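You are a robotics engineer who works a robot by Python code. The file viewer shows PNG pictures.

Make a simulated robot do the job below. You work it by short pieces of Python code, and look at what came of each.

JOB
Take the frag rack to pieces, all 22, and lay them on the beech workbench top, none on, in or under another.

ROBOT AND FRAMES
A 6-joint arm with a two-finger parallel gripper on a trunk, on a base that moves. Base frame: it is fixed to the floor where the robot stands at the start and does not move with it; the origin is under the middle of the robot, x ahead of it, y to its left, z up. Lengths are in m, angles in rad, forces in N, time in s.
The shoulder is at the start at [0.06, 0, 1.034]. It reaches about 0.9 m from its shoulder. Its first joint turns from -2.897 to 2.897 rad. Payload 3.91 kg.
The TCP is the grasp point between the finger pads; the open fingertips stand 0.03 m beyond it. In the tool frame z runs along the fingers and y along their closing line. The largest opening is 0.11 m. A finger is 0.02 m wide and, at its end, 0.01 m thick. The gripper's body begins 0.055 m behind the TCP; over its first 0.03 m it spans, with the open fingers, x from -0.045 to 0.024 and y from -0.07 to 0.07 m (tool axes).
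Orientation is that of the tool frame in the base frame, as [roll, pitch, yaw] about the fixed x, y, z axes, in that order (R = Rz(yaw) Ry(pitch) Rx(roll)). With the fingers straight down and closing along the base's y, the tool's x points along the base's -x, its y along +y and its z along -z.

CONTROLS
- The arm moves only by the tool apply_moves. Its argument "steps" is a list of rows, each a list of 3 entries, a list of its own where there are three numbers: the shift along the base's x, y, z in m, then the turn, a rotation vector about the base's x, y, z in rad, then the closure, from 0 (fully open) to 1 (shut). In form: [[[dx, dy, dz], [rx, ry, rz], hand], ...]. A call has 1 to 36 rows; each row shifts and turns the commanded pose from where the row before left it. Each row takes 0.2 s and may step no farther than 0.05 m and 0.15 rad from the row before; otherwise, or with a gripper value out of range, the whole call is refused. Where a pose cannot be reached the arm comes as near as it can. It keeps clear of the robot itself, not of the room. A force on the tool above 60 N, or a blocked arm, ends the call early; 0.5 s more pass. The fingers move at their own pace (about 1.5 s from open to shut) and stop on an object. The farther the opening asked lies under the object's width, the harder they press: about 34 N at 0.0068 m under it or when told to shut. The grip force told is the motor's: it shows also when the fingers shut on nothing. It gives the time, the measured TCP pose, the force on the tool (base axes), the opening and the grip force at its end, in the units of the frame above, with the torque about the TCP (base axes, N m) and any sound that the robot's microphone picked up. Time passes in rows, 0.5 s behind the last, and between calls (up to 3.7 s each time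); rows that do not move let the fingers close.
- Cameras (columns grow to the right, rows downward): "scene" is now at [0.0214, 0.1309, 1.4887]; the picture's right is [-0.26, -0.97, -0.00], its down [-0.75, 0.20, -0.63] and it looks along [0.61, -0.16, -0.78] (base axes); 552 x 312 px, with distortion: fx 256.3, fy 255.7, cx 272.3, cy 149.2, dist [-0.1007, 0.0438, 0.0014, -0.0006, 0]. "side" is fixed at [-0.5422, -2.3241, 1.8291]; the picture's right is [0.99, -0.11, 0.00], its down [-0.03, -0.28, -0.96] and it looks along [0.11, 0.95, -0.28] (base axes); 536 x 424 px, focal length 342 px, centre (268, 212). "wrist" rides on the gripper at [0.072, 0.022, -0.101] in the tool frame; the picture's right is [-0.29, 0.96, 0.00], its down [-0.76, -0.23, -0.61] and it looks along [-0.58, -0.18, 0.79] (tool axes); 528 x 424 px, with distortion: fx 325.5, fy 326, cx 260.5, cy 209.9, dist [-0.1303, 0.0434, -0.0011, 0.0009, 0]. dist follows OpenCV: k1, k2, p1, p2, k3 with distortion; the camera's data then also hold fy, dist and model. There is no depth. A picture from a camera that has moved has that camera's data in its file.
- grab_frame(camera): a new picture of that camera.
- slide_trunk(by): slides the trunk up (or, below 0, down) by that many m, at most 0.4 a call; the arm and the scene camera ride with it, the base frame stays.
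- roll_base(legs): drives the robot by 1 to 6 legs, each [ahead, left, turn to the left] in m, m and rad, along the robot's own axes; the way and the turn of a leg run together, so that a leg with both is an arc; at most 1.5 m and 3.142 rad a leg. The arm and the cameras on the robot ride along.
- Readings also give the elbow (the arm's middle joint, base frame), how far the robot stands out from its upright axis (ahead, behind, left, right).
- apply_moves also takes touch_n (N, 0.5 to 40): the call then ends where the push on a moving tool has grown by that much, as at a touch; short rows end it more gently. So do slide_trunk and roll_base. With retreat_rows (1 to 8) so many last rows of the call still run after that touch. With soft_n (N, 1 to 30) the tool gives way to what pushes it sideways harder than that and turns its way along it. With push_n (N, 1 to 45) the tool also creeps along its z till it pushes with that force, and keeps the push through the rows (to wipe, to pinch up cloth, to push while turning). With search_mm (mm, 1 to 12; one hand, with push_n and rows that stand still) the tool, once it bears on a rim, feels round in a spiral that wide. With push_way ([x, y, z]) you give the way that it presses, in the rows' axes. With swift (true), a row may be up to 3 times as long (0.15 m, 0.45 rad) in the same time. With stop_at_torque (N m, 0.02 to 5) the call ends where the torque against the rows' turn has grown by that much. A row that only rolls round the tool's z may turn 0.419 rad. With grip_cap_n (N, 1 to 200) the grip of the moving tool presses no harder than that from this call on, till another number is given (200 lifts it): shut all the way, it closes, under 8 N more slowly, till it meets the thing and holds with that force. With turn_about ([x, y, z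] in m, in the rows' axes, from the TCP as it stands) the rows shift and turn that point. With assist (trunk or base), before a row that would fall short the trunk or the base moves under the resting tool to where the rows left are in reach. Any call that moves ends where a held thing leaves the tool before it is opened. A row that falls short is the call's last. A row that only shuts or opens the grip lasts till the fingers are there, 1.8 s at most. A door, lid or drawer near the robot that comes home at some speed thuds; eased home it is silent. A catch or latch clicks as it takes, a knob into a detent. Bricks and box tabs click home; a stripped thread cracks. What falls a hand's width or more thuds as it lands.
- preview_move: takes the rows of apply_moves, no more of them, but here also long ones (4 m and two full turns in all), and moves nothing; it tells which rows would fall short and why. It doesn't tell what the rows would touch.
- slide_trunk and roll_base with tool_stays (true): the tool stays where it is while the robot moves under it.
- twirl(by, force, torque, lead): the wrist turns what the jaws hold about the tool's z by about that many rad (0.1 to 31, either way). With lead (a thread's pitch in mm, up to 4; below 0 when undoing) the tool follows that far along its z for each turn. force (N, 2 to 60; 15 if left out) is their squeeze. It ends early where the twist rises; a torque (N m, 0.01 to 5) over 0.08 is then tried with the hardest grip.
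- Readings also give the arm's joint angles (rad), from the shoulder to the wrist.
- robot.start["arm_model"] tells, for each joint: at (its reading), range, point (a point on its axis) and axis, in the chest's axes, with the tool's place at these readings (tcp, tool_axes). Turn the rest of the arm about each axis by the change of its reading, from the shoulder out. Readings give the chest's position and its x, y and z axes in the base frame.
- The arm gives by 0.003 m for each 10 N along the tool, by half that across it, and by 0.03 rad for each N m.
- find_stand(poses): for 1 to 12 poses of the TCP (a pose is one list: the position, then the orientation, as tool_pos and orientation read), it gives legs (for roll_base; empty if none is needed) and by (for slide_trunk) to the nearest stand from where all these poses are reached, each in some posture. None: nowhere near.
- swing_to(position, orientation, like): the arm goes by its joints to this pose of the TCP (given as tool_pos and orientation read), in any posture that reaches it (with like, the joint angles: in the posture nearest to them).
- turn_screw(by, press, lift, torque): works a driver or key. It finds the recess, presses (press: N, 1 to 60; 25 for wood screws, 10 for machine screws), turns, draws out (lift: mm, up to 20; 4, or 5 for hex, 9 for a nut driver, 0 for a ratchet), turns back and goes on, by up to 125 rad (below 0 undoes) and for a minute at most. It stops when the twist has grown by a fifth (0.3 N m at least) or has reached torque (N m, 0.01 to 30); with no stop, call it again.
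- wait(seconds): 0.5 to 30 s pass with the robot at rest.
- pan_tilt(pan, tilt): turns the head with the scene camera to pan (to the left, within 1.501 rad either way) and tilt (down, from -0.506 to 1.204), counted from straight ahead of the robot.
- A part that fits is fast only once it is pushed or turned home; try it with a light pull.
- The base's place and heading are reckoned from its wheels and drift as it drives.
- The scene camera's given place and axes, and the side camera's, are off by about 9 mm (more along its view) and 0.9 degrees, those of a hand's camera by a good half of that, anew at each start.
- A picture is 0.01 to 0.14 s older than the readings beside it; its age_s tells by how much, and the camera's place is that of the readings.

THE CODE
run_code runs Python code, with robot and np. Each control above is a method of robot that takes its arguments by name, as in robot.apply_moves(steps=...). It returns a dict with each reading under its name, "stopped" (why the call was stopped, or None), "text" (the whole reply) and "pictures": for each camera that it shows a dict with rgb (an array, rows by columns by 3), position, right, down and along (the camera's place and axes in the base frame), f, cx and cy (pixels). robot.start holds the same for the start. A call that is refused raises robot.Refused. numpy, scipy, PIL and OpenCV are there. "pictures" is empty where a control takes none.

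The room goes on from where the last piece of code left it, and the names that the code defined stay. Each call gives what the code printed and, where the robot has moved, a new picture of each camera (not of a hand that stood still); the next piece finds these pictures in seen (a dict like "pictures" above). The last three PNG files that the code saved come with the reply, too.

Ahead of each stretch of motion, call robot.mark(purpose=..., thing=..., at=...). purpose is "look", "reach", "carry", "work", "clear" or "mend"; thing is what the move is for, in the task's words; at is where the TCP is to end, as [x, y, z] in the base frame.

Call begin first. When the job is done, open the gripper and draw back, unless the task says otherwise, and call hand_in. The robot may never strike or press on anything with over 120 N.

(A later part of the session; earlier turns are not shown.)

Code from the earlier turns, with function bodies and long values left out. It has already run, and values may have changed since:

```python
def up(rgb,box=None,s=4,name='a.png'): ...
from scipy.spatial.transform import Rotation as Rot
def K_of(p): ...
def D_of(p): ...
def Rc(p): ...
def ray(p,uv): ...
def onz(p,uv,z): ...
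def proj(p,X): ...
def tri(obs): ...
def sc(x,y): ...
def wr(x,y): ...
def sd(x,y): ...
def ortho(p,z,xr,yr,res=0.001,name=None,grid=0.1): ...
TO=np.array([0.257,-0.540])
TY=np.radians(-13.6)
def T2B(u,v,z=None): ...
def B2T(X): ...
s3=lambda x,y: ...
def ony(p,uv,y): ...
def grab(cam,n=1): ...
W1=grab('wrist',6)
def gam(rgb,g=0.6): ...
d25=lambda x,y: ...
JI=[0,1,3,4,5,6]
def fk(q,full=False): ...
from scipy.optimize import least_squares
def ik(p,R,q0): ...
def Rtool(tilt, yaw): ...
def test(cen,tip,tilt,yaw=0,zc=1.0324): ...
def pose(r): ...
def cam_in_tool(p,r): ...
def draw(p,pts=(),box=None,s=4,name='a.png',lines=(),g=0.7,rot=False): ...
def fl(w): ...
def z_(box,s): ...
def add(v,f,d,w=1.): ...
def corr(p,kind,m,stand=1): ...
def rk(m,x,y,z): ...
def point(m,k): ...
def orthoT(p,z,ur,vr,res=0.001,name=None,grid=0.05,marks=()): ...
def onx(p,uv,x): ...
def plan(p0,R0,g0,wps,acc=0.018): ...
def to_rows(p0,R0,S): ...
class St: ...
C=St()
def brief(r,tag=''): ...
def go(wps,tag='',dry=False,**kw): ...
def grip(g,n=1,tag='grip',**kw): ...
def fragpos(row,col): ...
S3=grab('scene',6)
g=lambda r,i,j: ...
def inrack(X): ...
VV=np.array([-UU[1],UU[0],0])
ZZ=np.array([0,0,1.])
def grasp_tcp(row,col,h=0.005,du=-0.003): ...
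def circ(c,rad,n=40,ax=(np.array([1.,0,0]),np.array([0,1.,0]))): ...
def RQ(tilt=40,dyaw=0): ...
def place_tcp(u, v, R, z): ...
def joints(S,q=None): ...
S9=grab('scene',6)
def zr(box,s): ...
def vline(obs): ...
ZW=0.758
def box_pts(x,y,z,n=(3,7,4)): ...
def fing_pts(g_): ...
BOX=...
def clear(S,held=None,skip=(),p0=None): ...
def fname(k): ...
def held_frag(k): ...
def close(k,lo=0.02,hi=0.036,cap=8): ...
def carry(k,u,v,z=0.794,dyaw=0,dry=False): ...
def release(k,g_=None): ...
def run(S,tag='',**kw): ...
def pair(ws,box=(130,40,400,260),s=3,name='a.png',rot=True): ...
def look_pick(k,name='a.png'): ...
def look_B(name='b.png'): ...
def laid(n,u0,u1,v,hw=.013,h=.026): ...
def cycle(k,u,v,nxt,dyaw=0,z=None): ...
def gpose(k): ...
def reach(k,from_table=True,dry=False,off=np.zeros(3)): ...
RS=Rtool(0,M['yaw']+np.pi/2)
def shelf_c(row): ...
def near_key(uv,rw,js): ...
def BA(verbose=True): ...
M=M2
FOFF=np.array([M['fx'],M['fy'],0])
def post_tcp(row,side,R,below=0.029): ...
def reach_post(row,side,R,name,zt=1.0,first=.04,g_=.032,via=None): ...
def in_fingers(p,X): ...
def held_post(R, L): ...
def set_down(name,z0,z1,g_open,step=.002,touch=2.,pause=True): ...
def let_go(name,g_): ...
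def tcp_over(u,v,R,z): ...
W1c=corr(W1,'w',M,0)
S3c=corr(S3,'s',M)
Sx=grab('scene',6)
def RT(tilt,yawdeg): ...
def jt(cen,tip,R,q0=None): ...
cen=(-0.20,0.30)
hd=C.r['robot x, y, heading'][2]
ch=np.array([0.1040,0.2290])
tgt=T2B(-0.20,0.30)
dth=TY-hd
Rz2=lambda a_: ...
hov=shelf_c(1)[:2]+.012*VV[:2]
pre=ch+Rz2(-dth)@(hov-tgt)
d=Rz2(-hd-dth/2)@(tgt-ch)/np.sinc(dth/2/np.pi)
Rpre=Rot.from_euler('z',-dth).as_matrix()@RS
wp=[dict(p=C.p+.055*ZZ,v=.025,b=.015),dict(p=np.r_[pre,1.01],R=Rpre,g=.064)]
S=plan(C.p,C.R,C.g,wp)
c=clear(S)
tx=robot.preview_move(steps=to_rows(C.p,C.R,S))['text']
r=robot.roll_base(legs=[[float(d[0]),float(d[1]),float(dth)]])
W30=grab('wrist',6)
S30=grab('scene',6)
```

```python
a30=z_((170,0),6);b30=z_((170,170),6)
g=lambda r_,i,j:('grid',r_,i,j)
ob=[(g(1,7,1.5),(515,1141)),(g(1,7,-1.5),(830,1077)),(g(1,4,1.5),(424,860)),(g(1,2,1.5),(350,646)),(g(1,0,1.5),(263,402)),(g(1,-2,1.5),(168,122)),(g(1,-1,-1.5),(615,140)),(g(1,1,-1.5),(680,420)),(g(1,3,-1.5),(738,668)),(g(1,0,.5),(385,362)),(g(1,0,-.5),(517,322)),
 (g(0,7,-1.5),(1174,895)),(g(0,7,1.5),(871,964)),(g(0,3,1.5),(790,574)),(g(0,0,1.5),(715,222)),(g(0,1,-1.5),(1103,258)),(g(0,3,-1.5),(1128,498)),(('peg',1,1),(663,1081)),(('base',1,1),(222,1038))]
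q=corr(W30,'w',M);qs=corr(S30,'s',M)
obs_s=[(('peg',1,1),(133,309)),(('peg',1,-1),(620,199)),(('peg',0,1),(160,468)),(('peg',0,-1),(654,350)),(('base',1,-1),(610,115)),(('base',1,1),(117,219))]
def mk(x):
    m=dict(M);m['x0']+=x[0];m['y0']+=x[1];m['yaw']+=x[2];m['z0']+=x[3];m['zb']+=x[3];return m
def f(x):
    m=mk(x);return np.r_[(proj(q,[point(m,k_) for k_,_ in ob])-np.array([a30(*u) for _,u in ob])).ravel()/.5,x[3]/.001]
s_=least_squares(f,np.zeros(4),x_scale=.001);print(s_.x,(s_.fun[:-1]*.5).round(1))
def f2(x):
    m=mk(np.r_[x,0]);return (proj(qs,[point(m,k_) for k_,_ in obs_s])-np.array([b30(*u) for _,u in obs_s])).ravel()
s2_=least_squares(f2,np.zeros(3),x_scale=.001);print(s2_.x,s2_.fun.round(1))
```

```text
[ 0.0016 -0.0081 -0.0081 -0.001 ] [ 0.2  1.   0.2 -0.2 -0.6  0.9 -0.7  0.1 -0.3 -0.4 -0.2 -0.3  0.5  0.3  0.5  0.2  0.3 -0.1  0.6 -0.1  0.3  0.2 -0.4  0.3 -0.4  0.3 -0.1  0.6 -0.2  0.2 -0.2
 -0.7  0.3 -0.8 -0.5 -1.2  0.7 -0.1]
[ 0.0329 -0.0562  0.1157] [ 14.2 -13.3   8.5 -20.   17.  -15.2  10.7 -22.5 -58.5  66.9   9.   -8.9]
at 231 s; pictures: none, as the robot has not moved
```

```python
obs_s[4]=(('base',-1,1),(610,115))
s2_=least_squares(f2,np.zeros(3),x_scale=.001);print(s2_.x,s2_.fun.round(1))
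M_st1=dict(M);TO1,TY1=TO.copy(),TY
x=s_.x.copy();x[2]=-0.007;x[3]=-.0005
c0=np.array([M['x0'],M['y0']]);TO=c0+x[:2]+Rz2(x[2])@(TO-c0);TY=TY+x[2];M=mk(x)
UU=np.array([np.cos(M['yaw']),np.sin(M['yaw']),0]);VV=np.array([-UU[1],UU[0],0]);RS=Rtool(0,M['yaw']+np.pi/2)
print(B2T(shelf_c(1)),B2T(C.r['chest position']))
CH=np.array(C.r['chest position']);HD=-0.2265
SOFF=0.02
t=shelf_c(1)+SOFF*VV+.0245*ZZ-RS@FOFF
wp=[dict(p=t+.05*ZZ,R=RS,b=.02,v=.04),dict(p=t+.02*ZZ,v=.025,b=.005),dict(p=t,v=.012)]
S=plan(C.p,C.R,C.g,wp);c=clear(S,skip=('sh1',));tx=robot.preview_move(steps=to_rows(C.p,C.R,S))['text'];print(tx)
assert c>.003 and 'every row is in reach' in tx
robot.mark(purpose='reach',thing='middle shelf',at=[float(x) for x in t])
r=run(S,'reach');Wx=grab('wrist',3);print(in_fingers(Wx,shelf_c(1)))
draw(corr(Wx,'w',M),pts=[point(M,('grid',1,i,j)) for i in range(-7,8) for j in(-1.5,-.5,.5,1.5)],box=(60,0,460,280),s=2.5,name='a.png')
```

```text
[ 0.0018 -0.0076 -0.0046] [-0.4 -0.   0.2 -0.  -0.3 -0.1  0.1 -0.2  0.5 -0.1 -0.1  0.5]
[0.1259 0.4601 0.8603] [-0.2005  0.3149  1.0343]
rows 6 clear mm [('sh0', 22), ('mat', 88), ('sample_sh2', 128), ('sample_sh1', 142), ('sample_co2', 145)]
every row is in reach
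reach t 232.9 stop: None | T [0.1274 0.481  0.8846] err [ 0.  -0.8 -0.2] F [1.2, -0.1, 0.0] Tq [0.0, -0.02, -0.04] w 0.0638 ff 0.0 []
[ 0.017  -0.0003  0.0238]
at 233 s; pictures: scene, wrist, side, a.png
```

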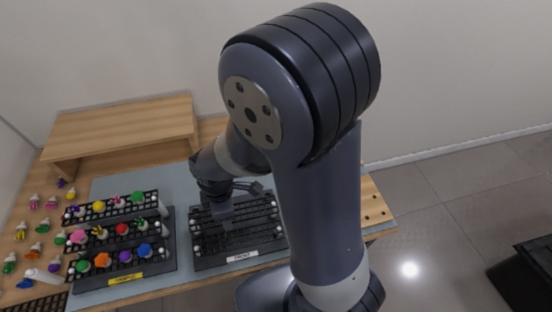

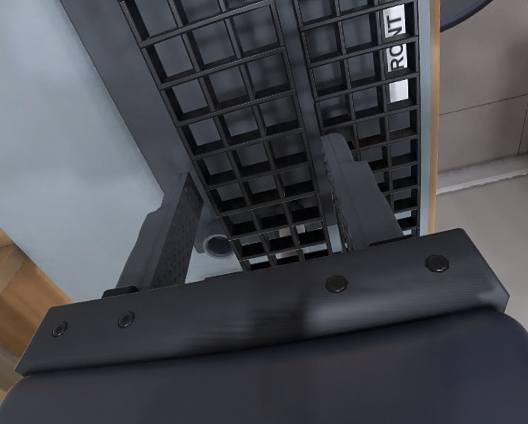

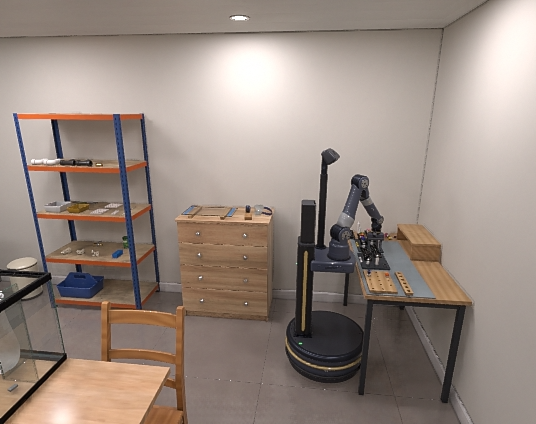

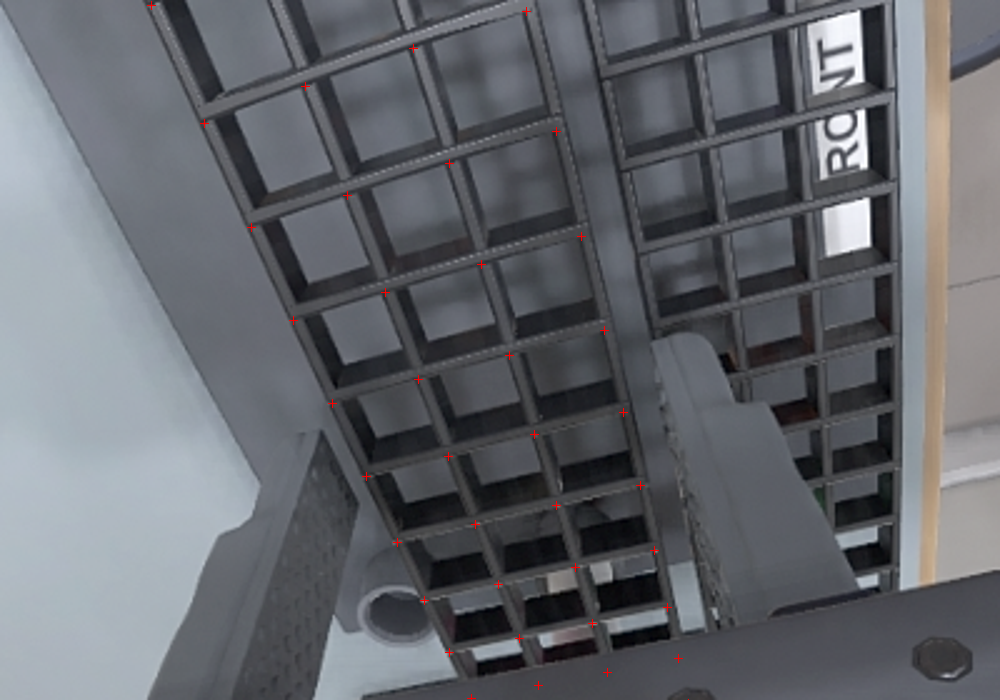

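```python
r=run([(C.p,C.R,0.0)],'close',grip_cap_n=15)
assert .047<r['grip_width']<.056
robot.mark(purpose='work',thing='middle shelf',at=[float(x) for x in C.p+.022*ZZ])
r=go([dict(p=C.p+.022*ZZ,v=.005)],'lift',touch_n=8)
assert not r['stopped'] and r['grip_width']>.047
Wa=grab('wrist',2);Sa=grab('side',6)
pair([Wa],box=(60,0,528,300),s=2,rot=False);up(gam(Sa['rgb']),(345,215,405,285),11,'c.png')
```

```text
close t 234.0 stop: None | T [0.1286 0.4807 0.8851] err [ 1.1 -1.2  0.4] F [-0.2, 0.2, 0.5] Tq [-0.05, 0.03, -0.02] w 0.0524 ff 12.5 ['mean force: [-0.09, -0.07, 0.07]']
lift t 235.5 stop: None | T [0.1279 0.4799 0.9072] err [-0.  -1.6  0.4] F [-0.2, 0.4, 0.6] Tq [0.0, 0.0, -0.02] w 0.0524 ff 12.4 []
at 236 s; pictures: scene, wrist, side, a.png, c.png
```

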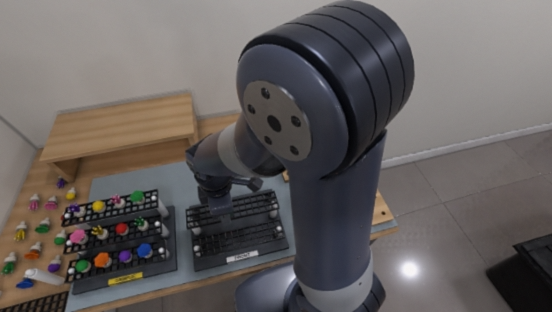

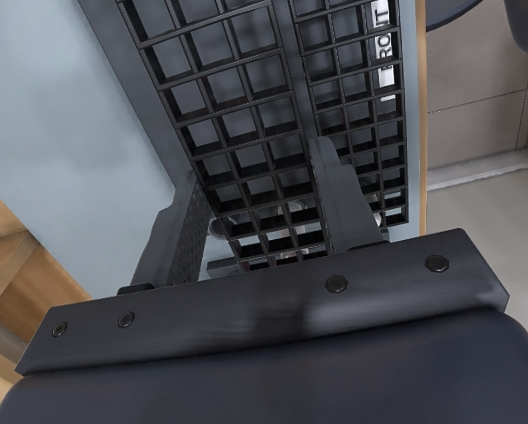

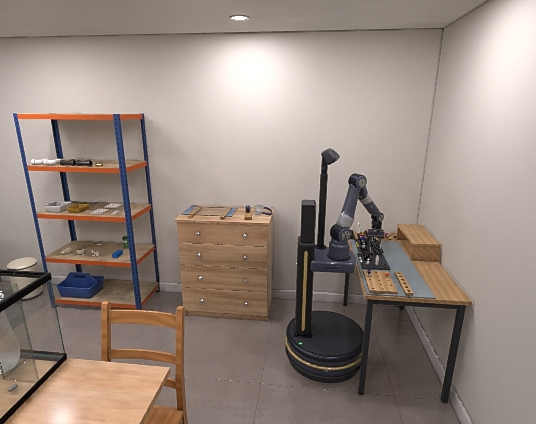

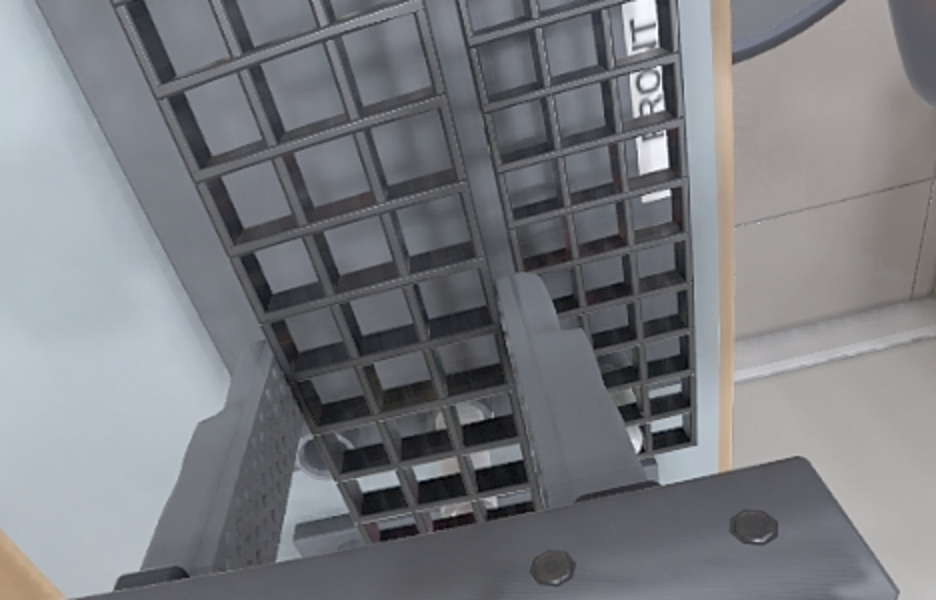

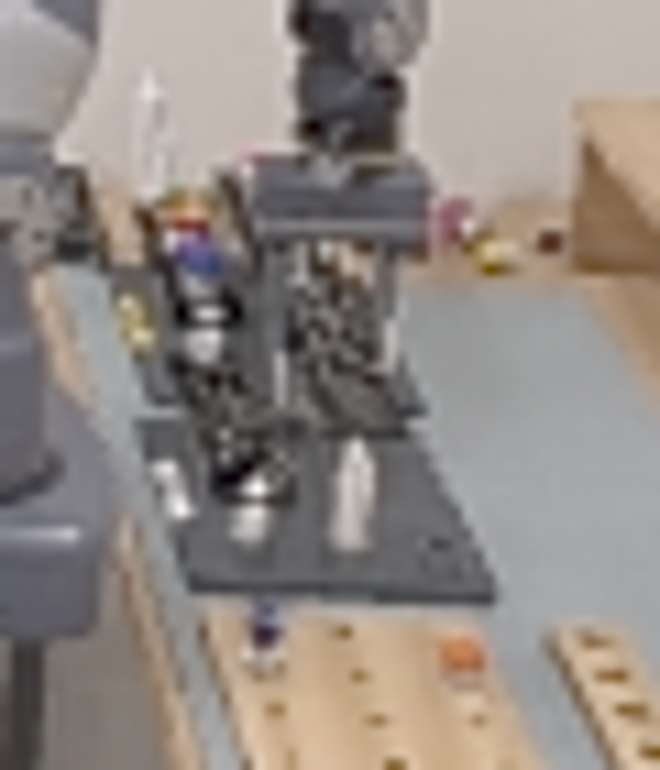

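```python
BOX.pop('sh1')
for rw in(0,1):
  for s_ in(-1,1):
    a_=B2T(point(M,('peg',rw,s_)));BOX['p%d%+d'%(rw,s_)]=((a_[0]-.01,a_[0]+.01),(a_[1]-.01,a_[1]+.01),(0,a_[2]))
BOX['holder']=((.03,.2),(0,.275),(0,.83));BOX['strip']=((.235,.295),(0,.28),(0,.79));BOX['plate']=((.026,.217),(.33,.59),(0,.779))
for rw in range(3):
  for s_ in(-1,1):
    a_=B2T(point(M,('peg',rw,s_)));BOX['so%d%+d'%(rw,s_)]=((a_[0]-.014,a_[0]+.014),(a_[1]-.014,a_[1]+.014),(0,.797))
HSH2=box_pts((-.098,.138),(-.026,.026),(.025,.036),(13,3,2))
pl=tcp_over(0.449,0.142,RS,0.79)
wp=[dict(p=C.p+.02*ZZ+.02*UU,b=.03),dict(p=T2B(0.42,0.165,0.90),b=.07),dict(p=pl+.035*ZZ,v=.035)]
S=plan(C.p,C.R,C.g,wp);c=clear(S,held=HSH2);tx=robot.preview_move(steps=to_rows(C.p,C.R,S))['text'];print(tx)
assert c>.003 and 'every row is in reach' in tx
robot.mark(purpose='carry',thing='middle shelf',at=[float(x) for x in pl])
r=run(S,'carry')
W31=grab('wrist',4);q=corr(W31,'w',M)
def tl(a_,b_,z): return [T2B(u,v,z) for u,v in zip(np.linspace(*a_,20),np.linspace(*b_,20))]
draw(q,lines=[tl((.408,.408),(.08,.5),.766),tl((.605,.605),(.1,.5),ZW)],pts=[T2B(.415,.541,ZW)],s=2.5,name='a.png')
S31=grab('scene',6);orthoT(corr(S31,'s',M),ZW,(0.3,0.66),(-0.06,0.62),0.0008,'b.png')
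```

```text
rows 15 clear mm [('p1-1', 12), ('p1+1', 12), ('mat', 28), ('sh0', 44), ('p0+1', 52)]
every row is in reach
carry t 239.1 stop: None | T [0.4527 0.1415 0.8254] err [ 1.8 -2.7  0.4] F [0.2, -0.2, -0.5] Tq [0.05, 0.0, 0.03] w 0.0524 ff 12.7 []
at 239 s; pictures: scene, wrist, side, a.png, b.png
```

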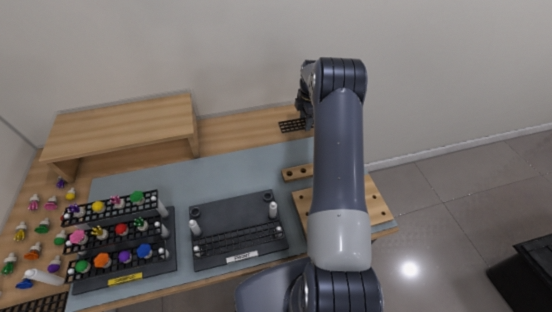

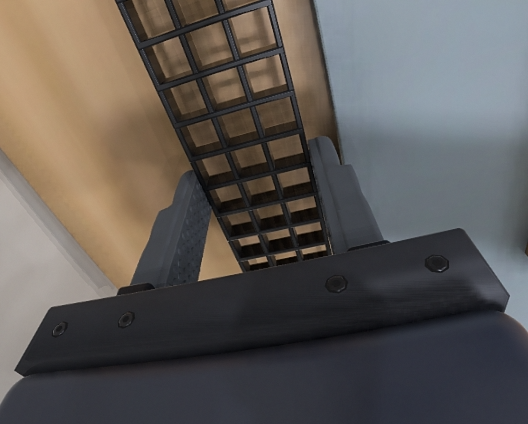

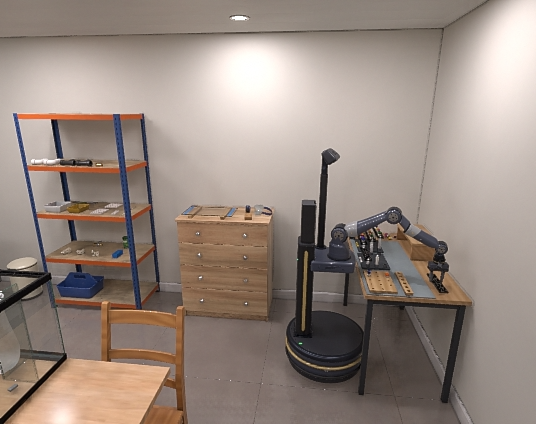

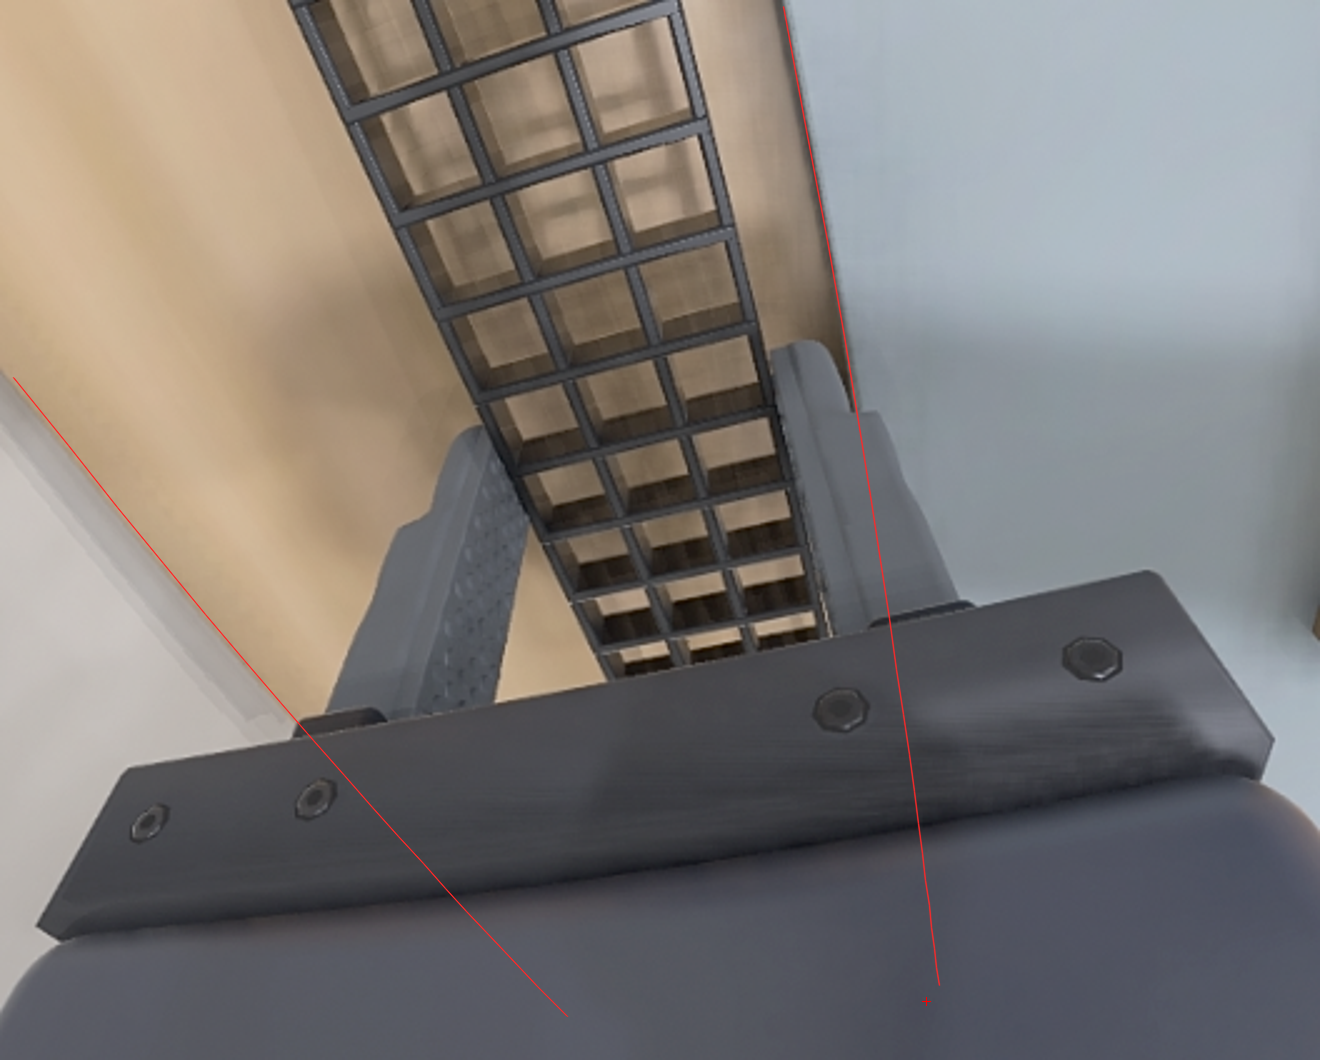

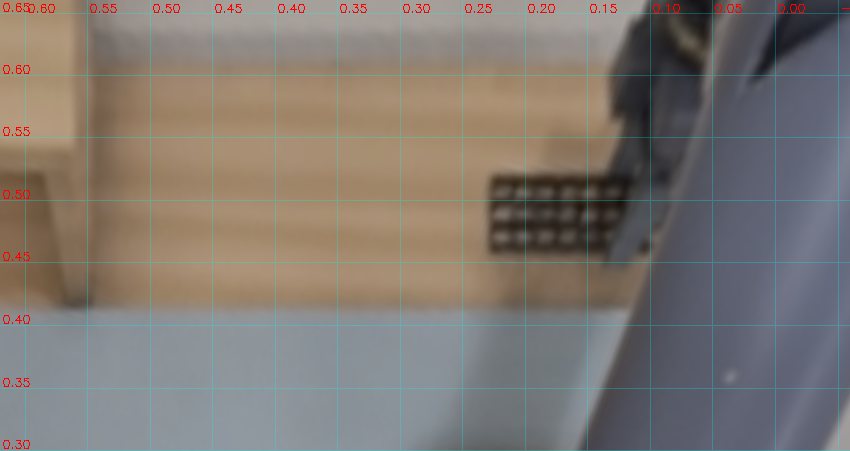

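```python
p0=C.p-.002*UU
zs=[.820,.815,.810,.805,.800,.796,.793,.791,.789,.787,.785,.783]
r=run([(np.r_[p0[:2],z],C.R,0.) for z in zs],'down',touch_n=3)
assert r['stopped']
robot.mark(purpose='clear',thing='middle shelf',at=[float(x) for x in C.p+.03*ZZ])
r=run([(C.p,C.R,.056),(C.p,C.R,.0585)],'open')
W32=grab('wrist',3);draw(W32,box=(60,0,460,280),s=2.5,name='c.png')
print(B2T(C.p))
```

```text
down t 241.9 stop: stopped in row 11: the force on the tool changed by as much as was asked; the commanded pose now lies on the row's line, as far along as the tool got | T [0.4507 0.1429 0.7887] err [ 1.8 -0.8  5.7] F [-0.3, 0.1, -0.9] Tq [-0.01, -0.01, -0.03] w 0.0524 ff 12.9 []
open t 242.4 stop: None | T [0.4503 0.1429 0.7888] err [-0.4  0.1  0.1] F [-0.6, 0.7, 0.2] Tq [0.0, -0.02, 0.01] w 0.0589 ff 0.1 ['mean force: [0.06, -0.33, -0.29]']
[0.4507 0.1429 0.7887]
at 242 s; pictures: scene, wrist, side, c.png
```

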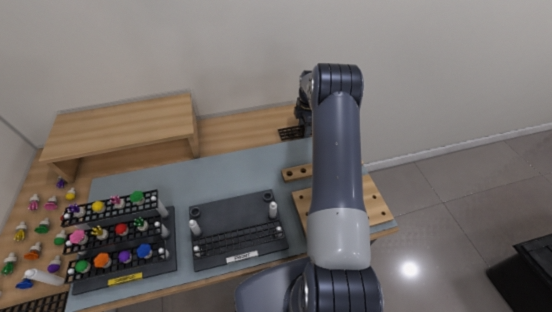

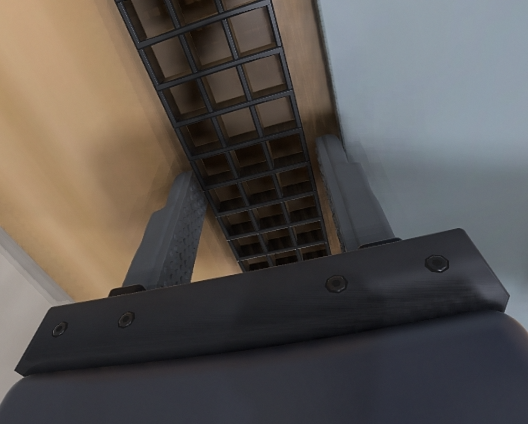

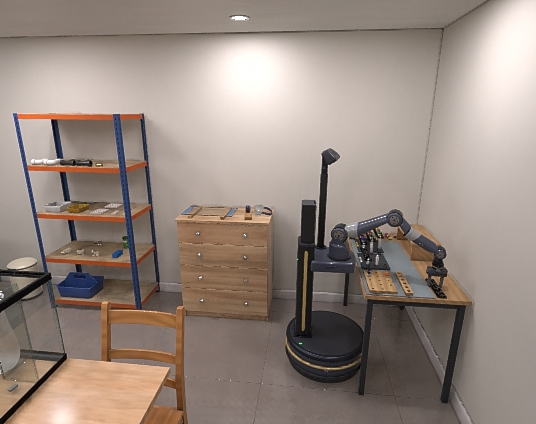

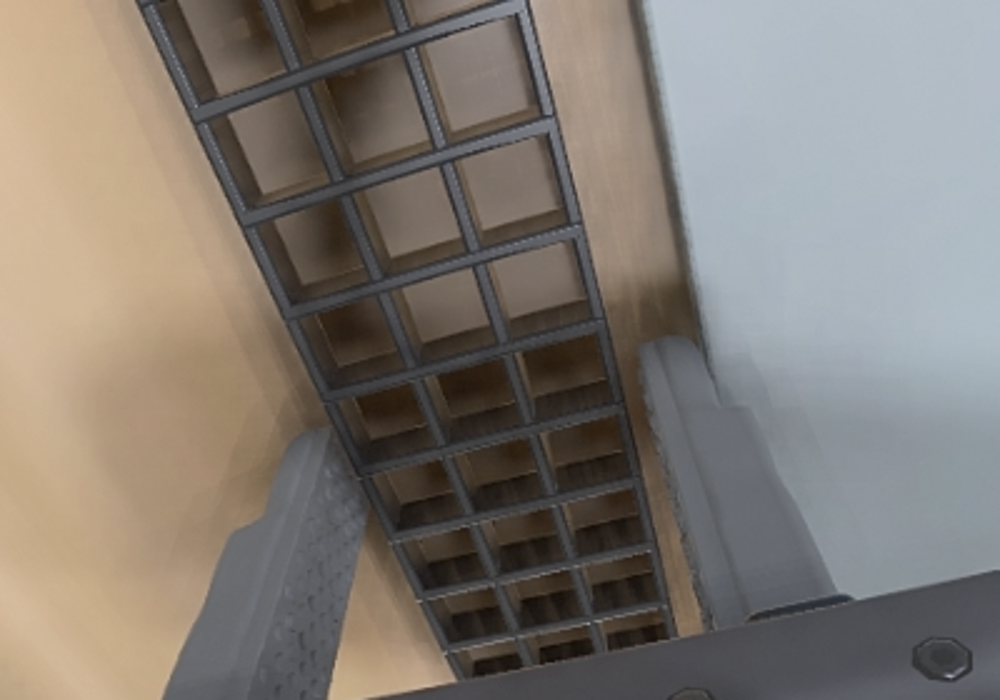

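```python
t=shelf_c(0)+SOFF*VV+.025*ZZ-RS@FOFF
wp=[dict(p=C.p+.025*ZZ,v=.02,b=.012),dict(p=T2B(0.41,0.18,0.89),b=.05),dict(p=np.r_[t[:2],.925],g=.064,b=.04),dict(p=t+.02*ZZ,v=.025,b=.005),dict(p=t,v=.012)]
S=plan(C.p,C.R,C.g,wp);c=clear(S,skip=('sh0','mat'));tx=robot.preview_move(steps=to_rows(C.p,C.R,S))['text'];print(tx)
assert c>.003 and 'every row is in reach' in tx
robot.mark(purpose='reach',thing='front shelf',at=[float(x) for x in t])
r=run(S,'reach');Wx=grab('wrist',3);print(in_fingers(Wx,shelf_c(0)))
BOX['Lsh1']=((.423,.475),(.005,.241),(0,.768))
draw(corr(Wx,'w',M),pts=[point(M,('grid',0,i,j)) for i in range(-7,8) for j in(-1.5,-.5,.5,1.5)],box=(60,0,460,280),s=2.5,name='a.png')
```

```text
rows 18 clear mm [('p1-1', 23), ('plate', 46), ('holder', 56), ('p1+1', 57), ('so1+1', 69)]
every row is in reach
reach t 246.4 stop: None | T [0.066  0.4842 0.8581] err [-0.5  2.8  2.8] F [0.6, -0.1, -0.5] Tq [0.0, -0.01, -0.01] w 0.0641 ff 0.1 []
[ 0.0221 -0.0008  0.0253]
at 246 s; pictures: scene, wrist, side, a.png
```

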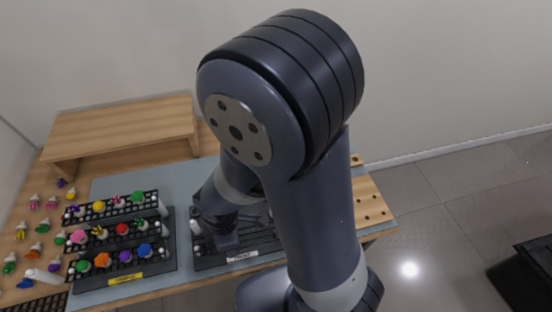

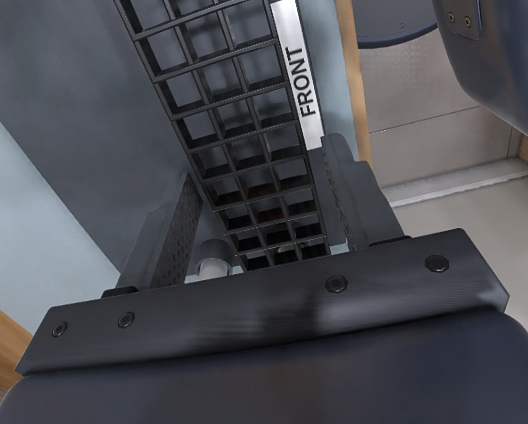

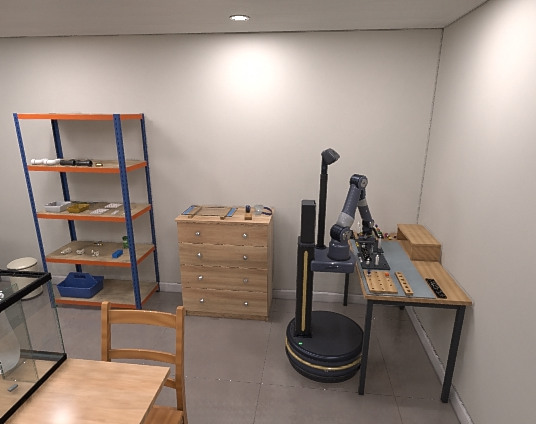

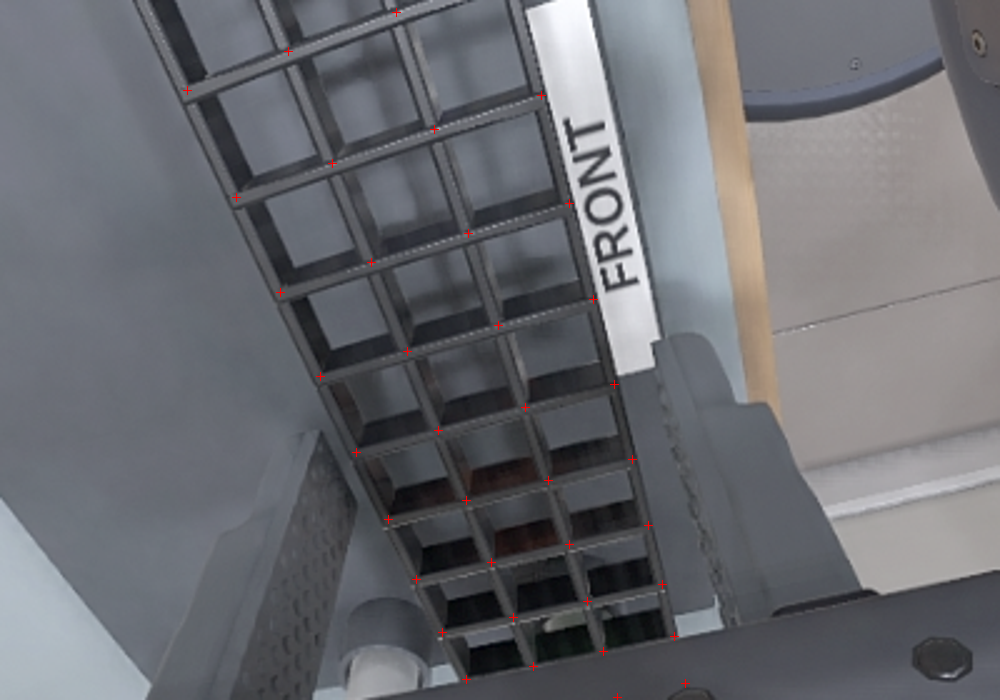

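```python
p=C.p-.0012*ZZ
r=run([(p,C.R,.058),(p,C.R,0.0)],'close',grip_cap_n=15)
assert .047<r['grip_width']<.056
robot.mark(purpose='work',thing='front shelf',at=[float(x) for x in C.p+.02*ZZ])
r=go([dict(p=C.p+.02*ZZ,v=.005)],'lift',touch_n=8)
assert not r['stopped'] and r['grip_width']>.047 and abs(r['ft_force'][2])<3
Wa=grab('wrist',2)
BOX.pop('sh0')
pl=tcp_over(0.517,0.146,RS,0.789)
wp=[dict(p=np.r_[C.p[:2],.93],b=.025),dict(p=T2B(0.20,0.40,0.925),b=.05),dict(p=T2B(0.49,0.165,0.88),b=.06),dict(p=pl+.03*ZZ,v=.035)]
S=plan(C.p,C.R,C.g,wp);c=clear(S,held=HSH2);tx=robot.preview_move(steps=to_rows(C.p,C.R,S))['text'];print(tx)
assert c>.003 and 'every row is in reach' in tx
robot.mark(purpose='carry',thing='front shelf',at=[float(x) for x in pl])
r=run(S,'carry')
W33=grab('wrist',4);q=corr(W33,'w',M)
draw(q,lines=[tl((.408,.408),(.08,.5),.766),tl((.605,.605),(.1,.5),ZW),tl((.475,.475),(.08,.241),.767)],s=2.5,name='a.png');pair([Wa],box=(60,0,528,300),s=1.5,rot=False,name='b.png')
print(in_fingers(W33,T2B(.475,.146,.767)))
```

```text
close t 247.9 stop: None | T [0.0665 0.4822 0.855 ] err [-0.4  0.1  0.4] F [-0.1, 0.8, -0.2] Tq [0.01, -0.04, 0.01] w 0.0522 ff 13.0 []
lift t 249.6 stop: None | T [0.0664 0.4819 0.8762] err [-0.6 -0.1  1.5] F [-0.2, -0.8, 0.0] Tq [-0.02, -0.02, -0.01] w 0.0522 ff 13.1 []
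rows 17 clear mm [('p0-1', 13), ('p0+1', 13), ('p1+1', 22), ('p1-1', 22), ('Lsh1', 22)]
every row is in reach
carry t 253.5 stop: None | T [0.5164 0.1479 0.818 ] err [-1.8  0.7 -1. ] F [0.1, 0.2, -0.4] Tq [0.0, 0.04, 0.03] w 0.0522 ff 12.6 []
[0.0012 0.0394 0.0494]
at 253 s; pictures: scene, wrist, side, a.png, b.png
```

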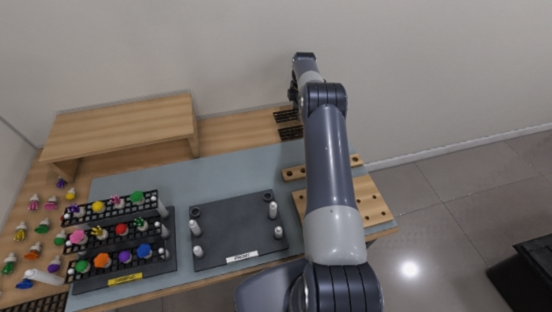

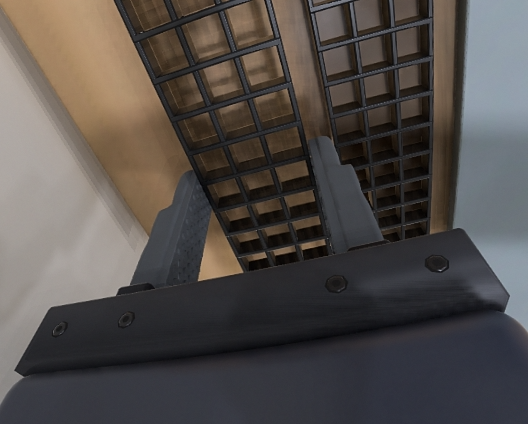

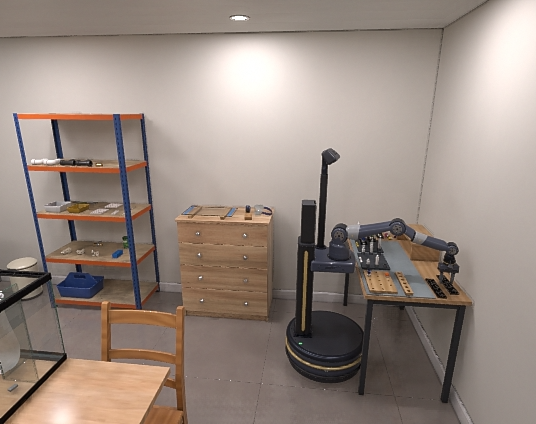

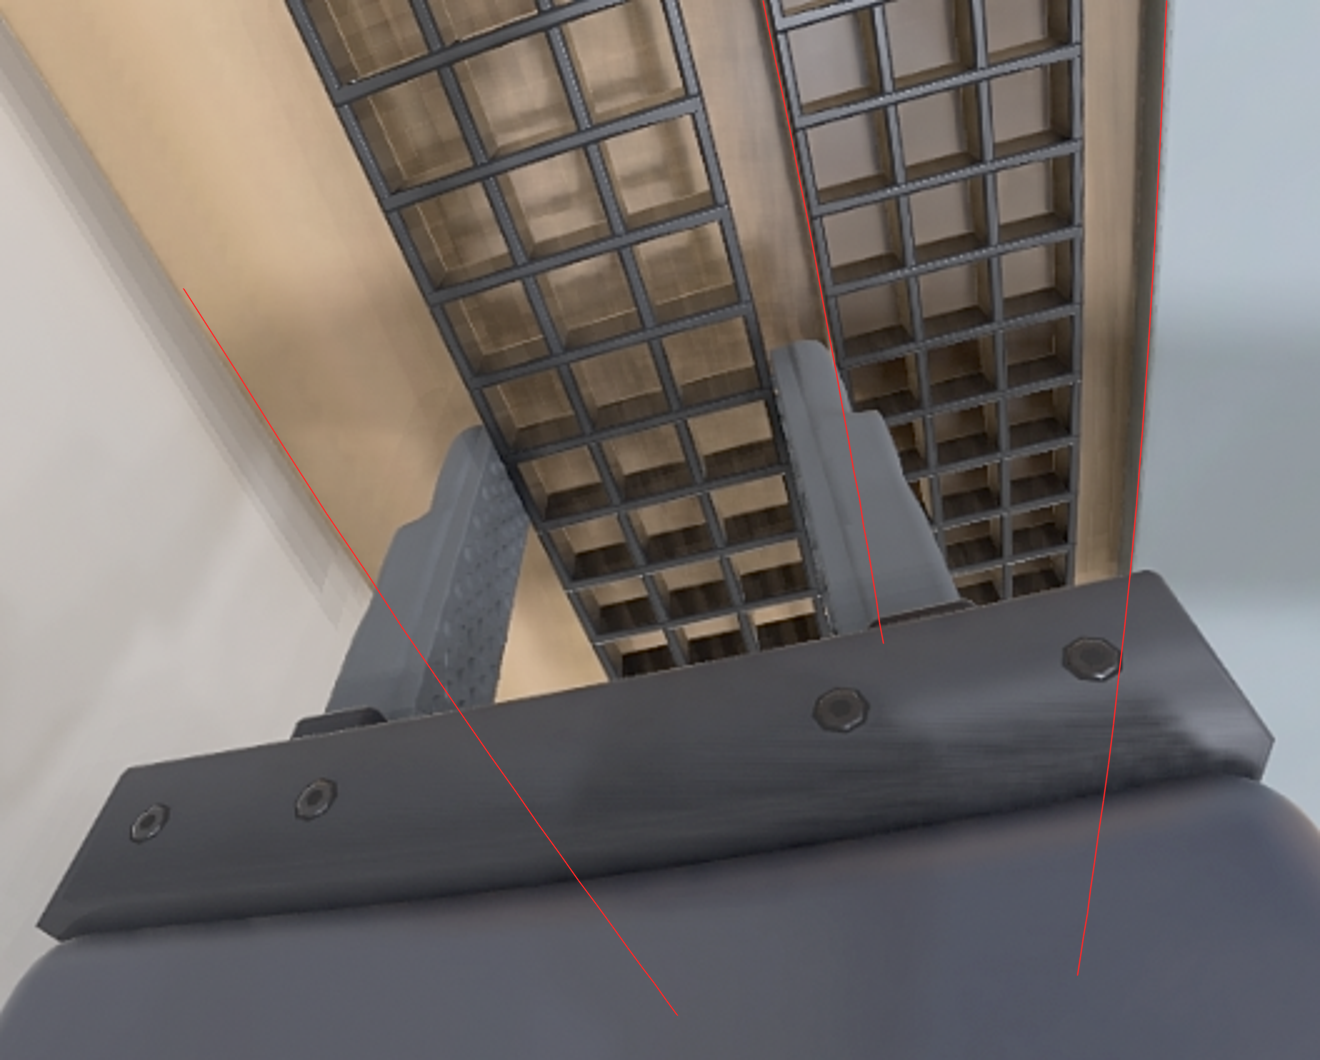

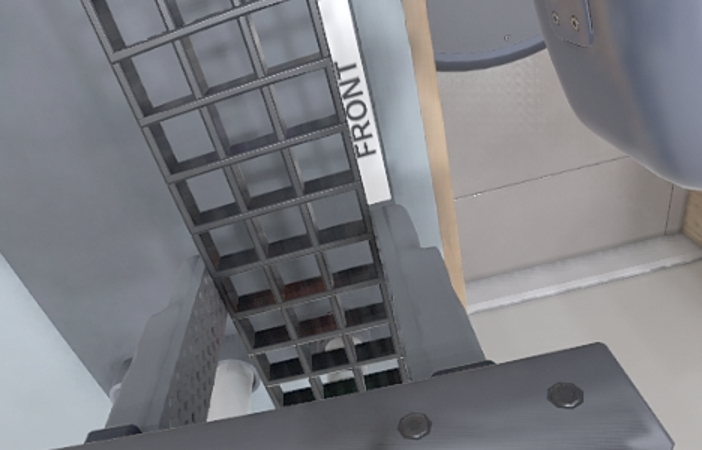

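```python
p0=C.p+.0025*UU
zs=[.814,.809,.804,.799,.795,.792,.790,.788,.786,.784,.782]
r=run([(np.r_[p0[:2],z],C.R,0.) for z in zs],'down',touch_n=3)
assert r['stopped']
robot.mark(purpose='clear',thing='front shelf',at=[float(x) for x in C.p+.03*ZZ])
r=run([(C.p,C.R,.056),(C.p,C.R,.058)],'open')
W34=grab('wrist',3);draw(W34,box=(60,0,528,280),s=2.5,name='c.png')
print(B2T(C.p))
```

```text
down t 255.8 stop: stopped in row 9: the force on the tool changed by as much as was asked; the commanded pose now lies on the row's line, as far along as the tool got | T [0.5184 0.1469 0.7897] err [-2.2 -0.2  7.7] F [0.7, 0.2, -0.5] Tq [-0.02, 0.02, 0.01] w 0.0522 ff 12.5 []
open t 256.4 stop: None | T [0.519  0.1474 0.7906] err [0.7 0.3 0.9] F [-0.5, 1.2, 0.2] Tq [0.03, -0.03, -0.01] w 0.0564 ff 0.1 ['mean force: [-0.05, 0.58, 0.08]']
[0.5185 0.147  0.7899]
at 256 s; pictures: scene, wrist, side, c.png
```

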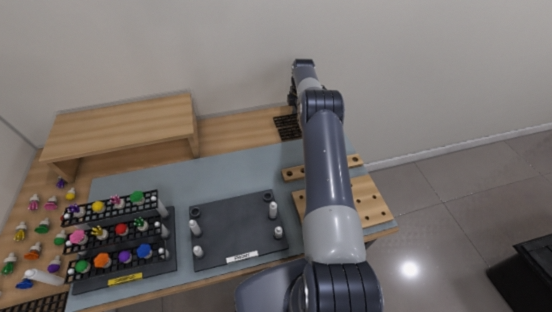

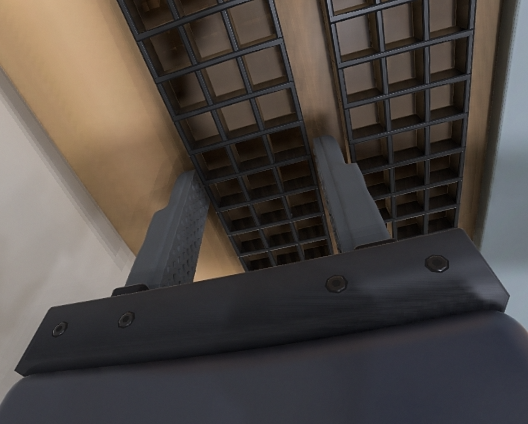

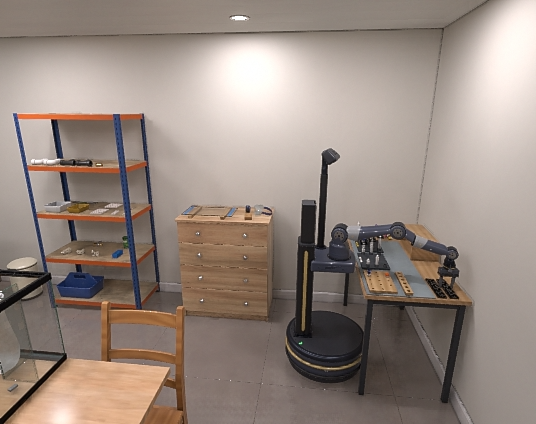

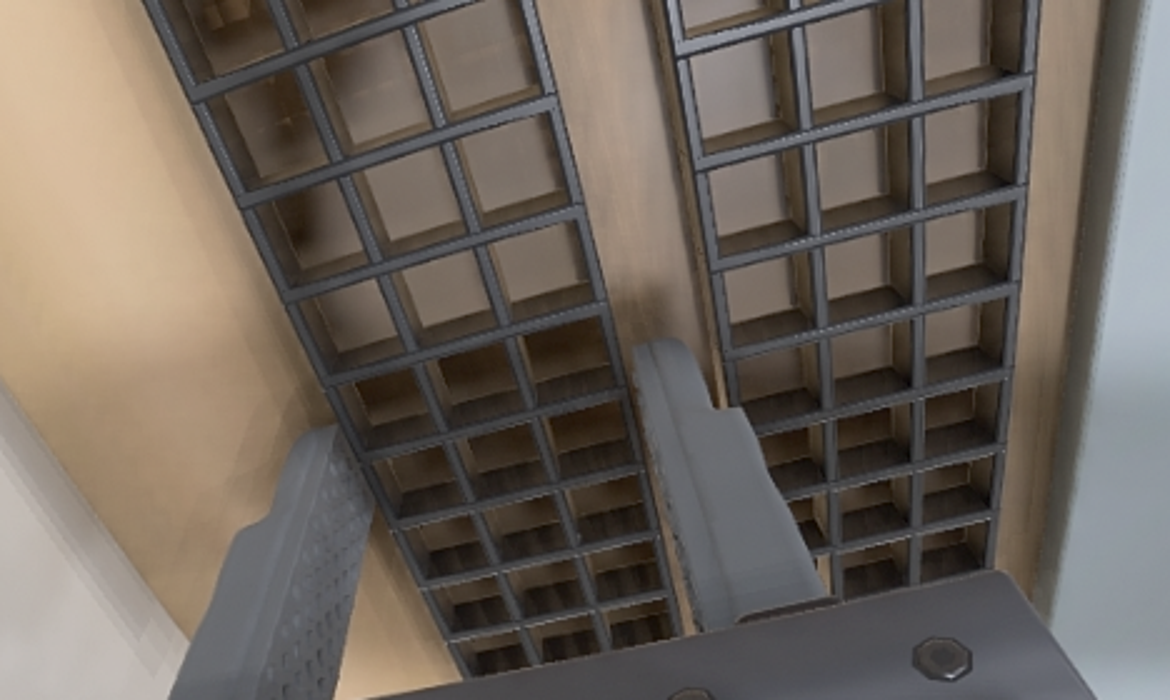

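```python
def RT(tilt,yawdeg): return Rtool(np.radians(tilt),M['yaw']+np.radians(yawdeg))
GP=FOFF+np.array([0,0,.021])     # point of the jaws that sits on the post's axis
def post_pt(row,side): return point(M,('grid',row,6.5*side,0))-.018*ZZ
def reach_post2(row,side,R,name,first,zt=0.93,g_=.032,skip=(),mid=None):
    t=post_pt(row,side)-R@GP;cu=B2T(C.p)
    wp=[dict(p=C.p+first,v=.02,b=.012),dict(p=T2B(cu[0]-.05,cu[1]+.02,zt-.02),b=.05),dict(p=np.r_[t[:2],max(t[2]+.07,zt-.01)],R=R,g=g_,b=.035),dict(p=t+.025*ZZ,v=.025,b=.005),dict(p=t,v=.012)]
    if mid is not None: wp[1]['R']=mid
    S=plan(C.p,C.R,C.g,wp);c=clear(S,skip=('p%d%+d'%(row,side),'so%d%+d'%(row,side))+skip);tx=robot.preview_move(steps=to_rows(C.p,C.R,S))['text'];print(tx,joints(S)[-1].round(2))
    assert c>.003 and 'every row is in reach' in tx
    robot.mark(purpose='reach',thing=name,at=[float(x) for x in t])
    r=run(S,'reach');Wx=grab('wrist',3);pp=point(M,('peg',row,side))
    draw(corr(Wx,'w',M),lines=[circ(pp,.0045),circ(pp-.012*ZZ,.01),circ(np.r_[pp[:2],.795],.014)],box=(130,40,400,280),s=3,name='a.png')
    print('offset',in_fingers(Wx,post_pt(row,side))-[0,0,.021]);return Wx
Wx=reach_post2(1,1,RT(25,-12),'middle left post',.025*ZZ,skip=('Lsh1',))
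BOX['Lsh0']=((.491,.544),(.005,.243),(0,.768))
```

```text
rows 22 clear mm [('wallB', 26), ('sample_co1', 35), ('p0+1', 38), ('sample_co0', 38), ('sample_sh1', 45)]
every row is in reach [-0.98  0.59  2.02 -0.88  0.54  1.98  0.  ]
reach t 261.1 stop: None | T [0.1216 0.5729 0.8652] err [4.1 3.  3.2] F [0.2, 0.5, 0.6] Tq [-0.01, 0.0, 0.04] w 0.0324 ff 0.1 []
offset [ 0.0022 -0.0021  0.0008]
at 261 s; pictures: scene, wrist, side, a.png
```

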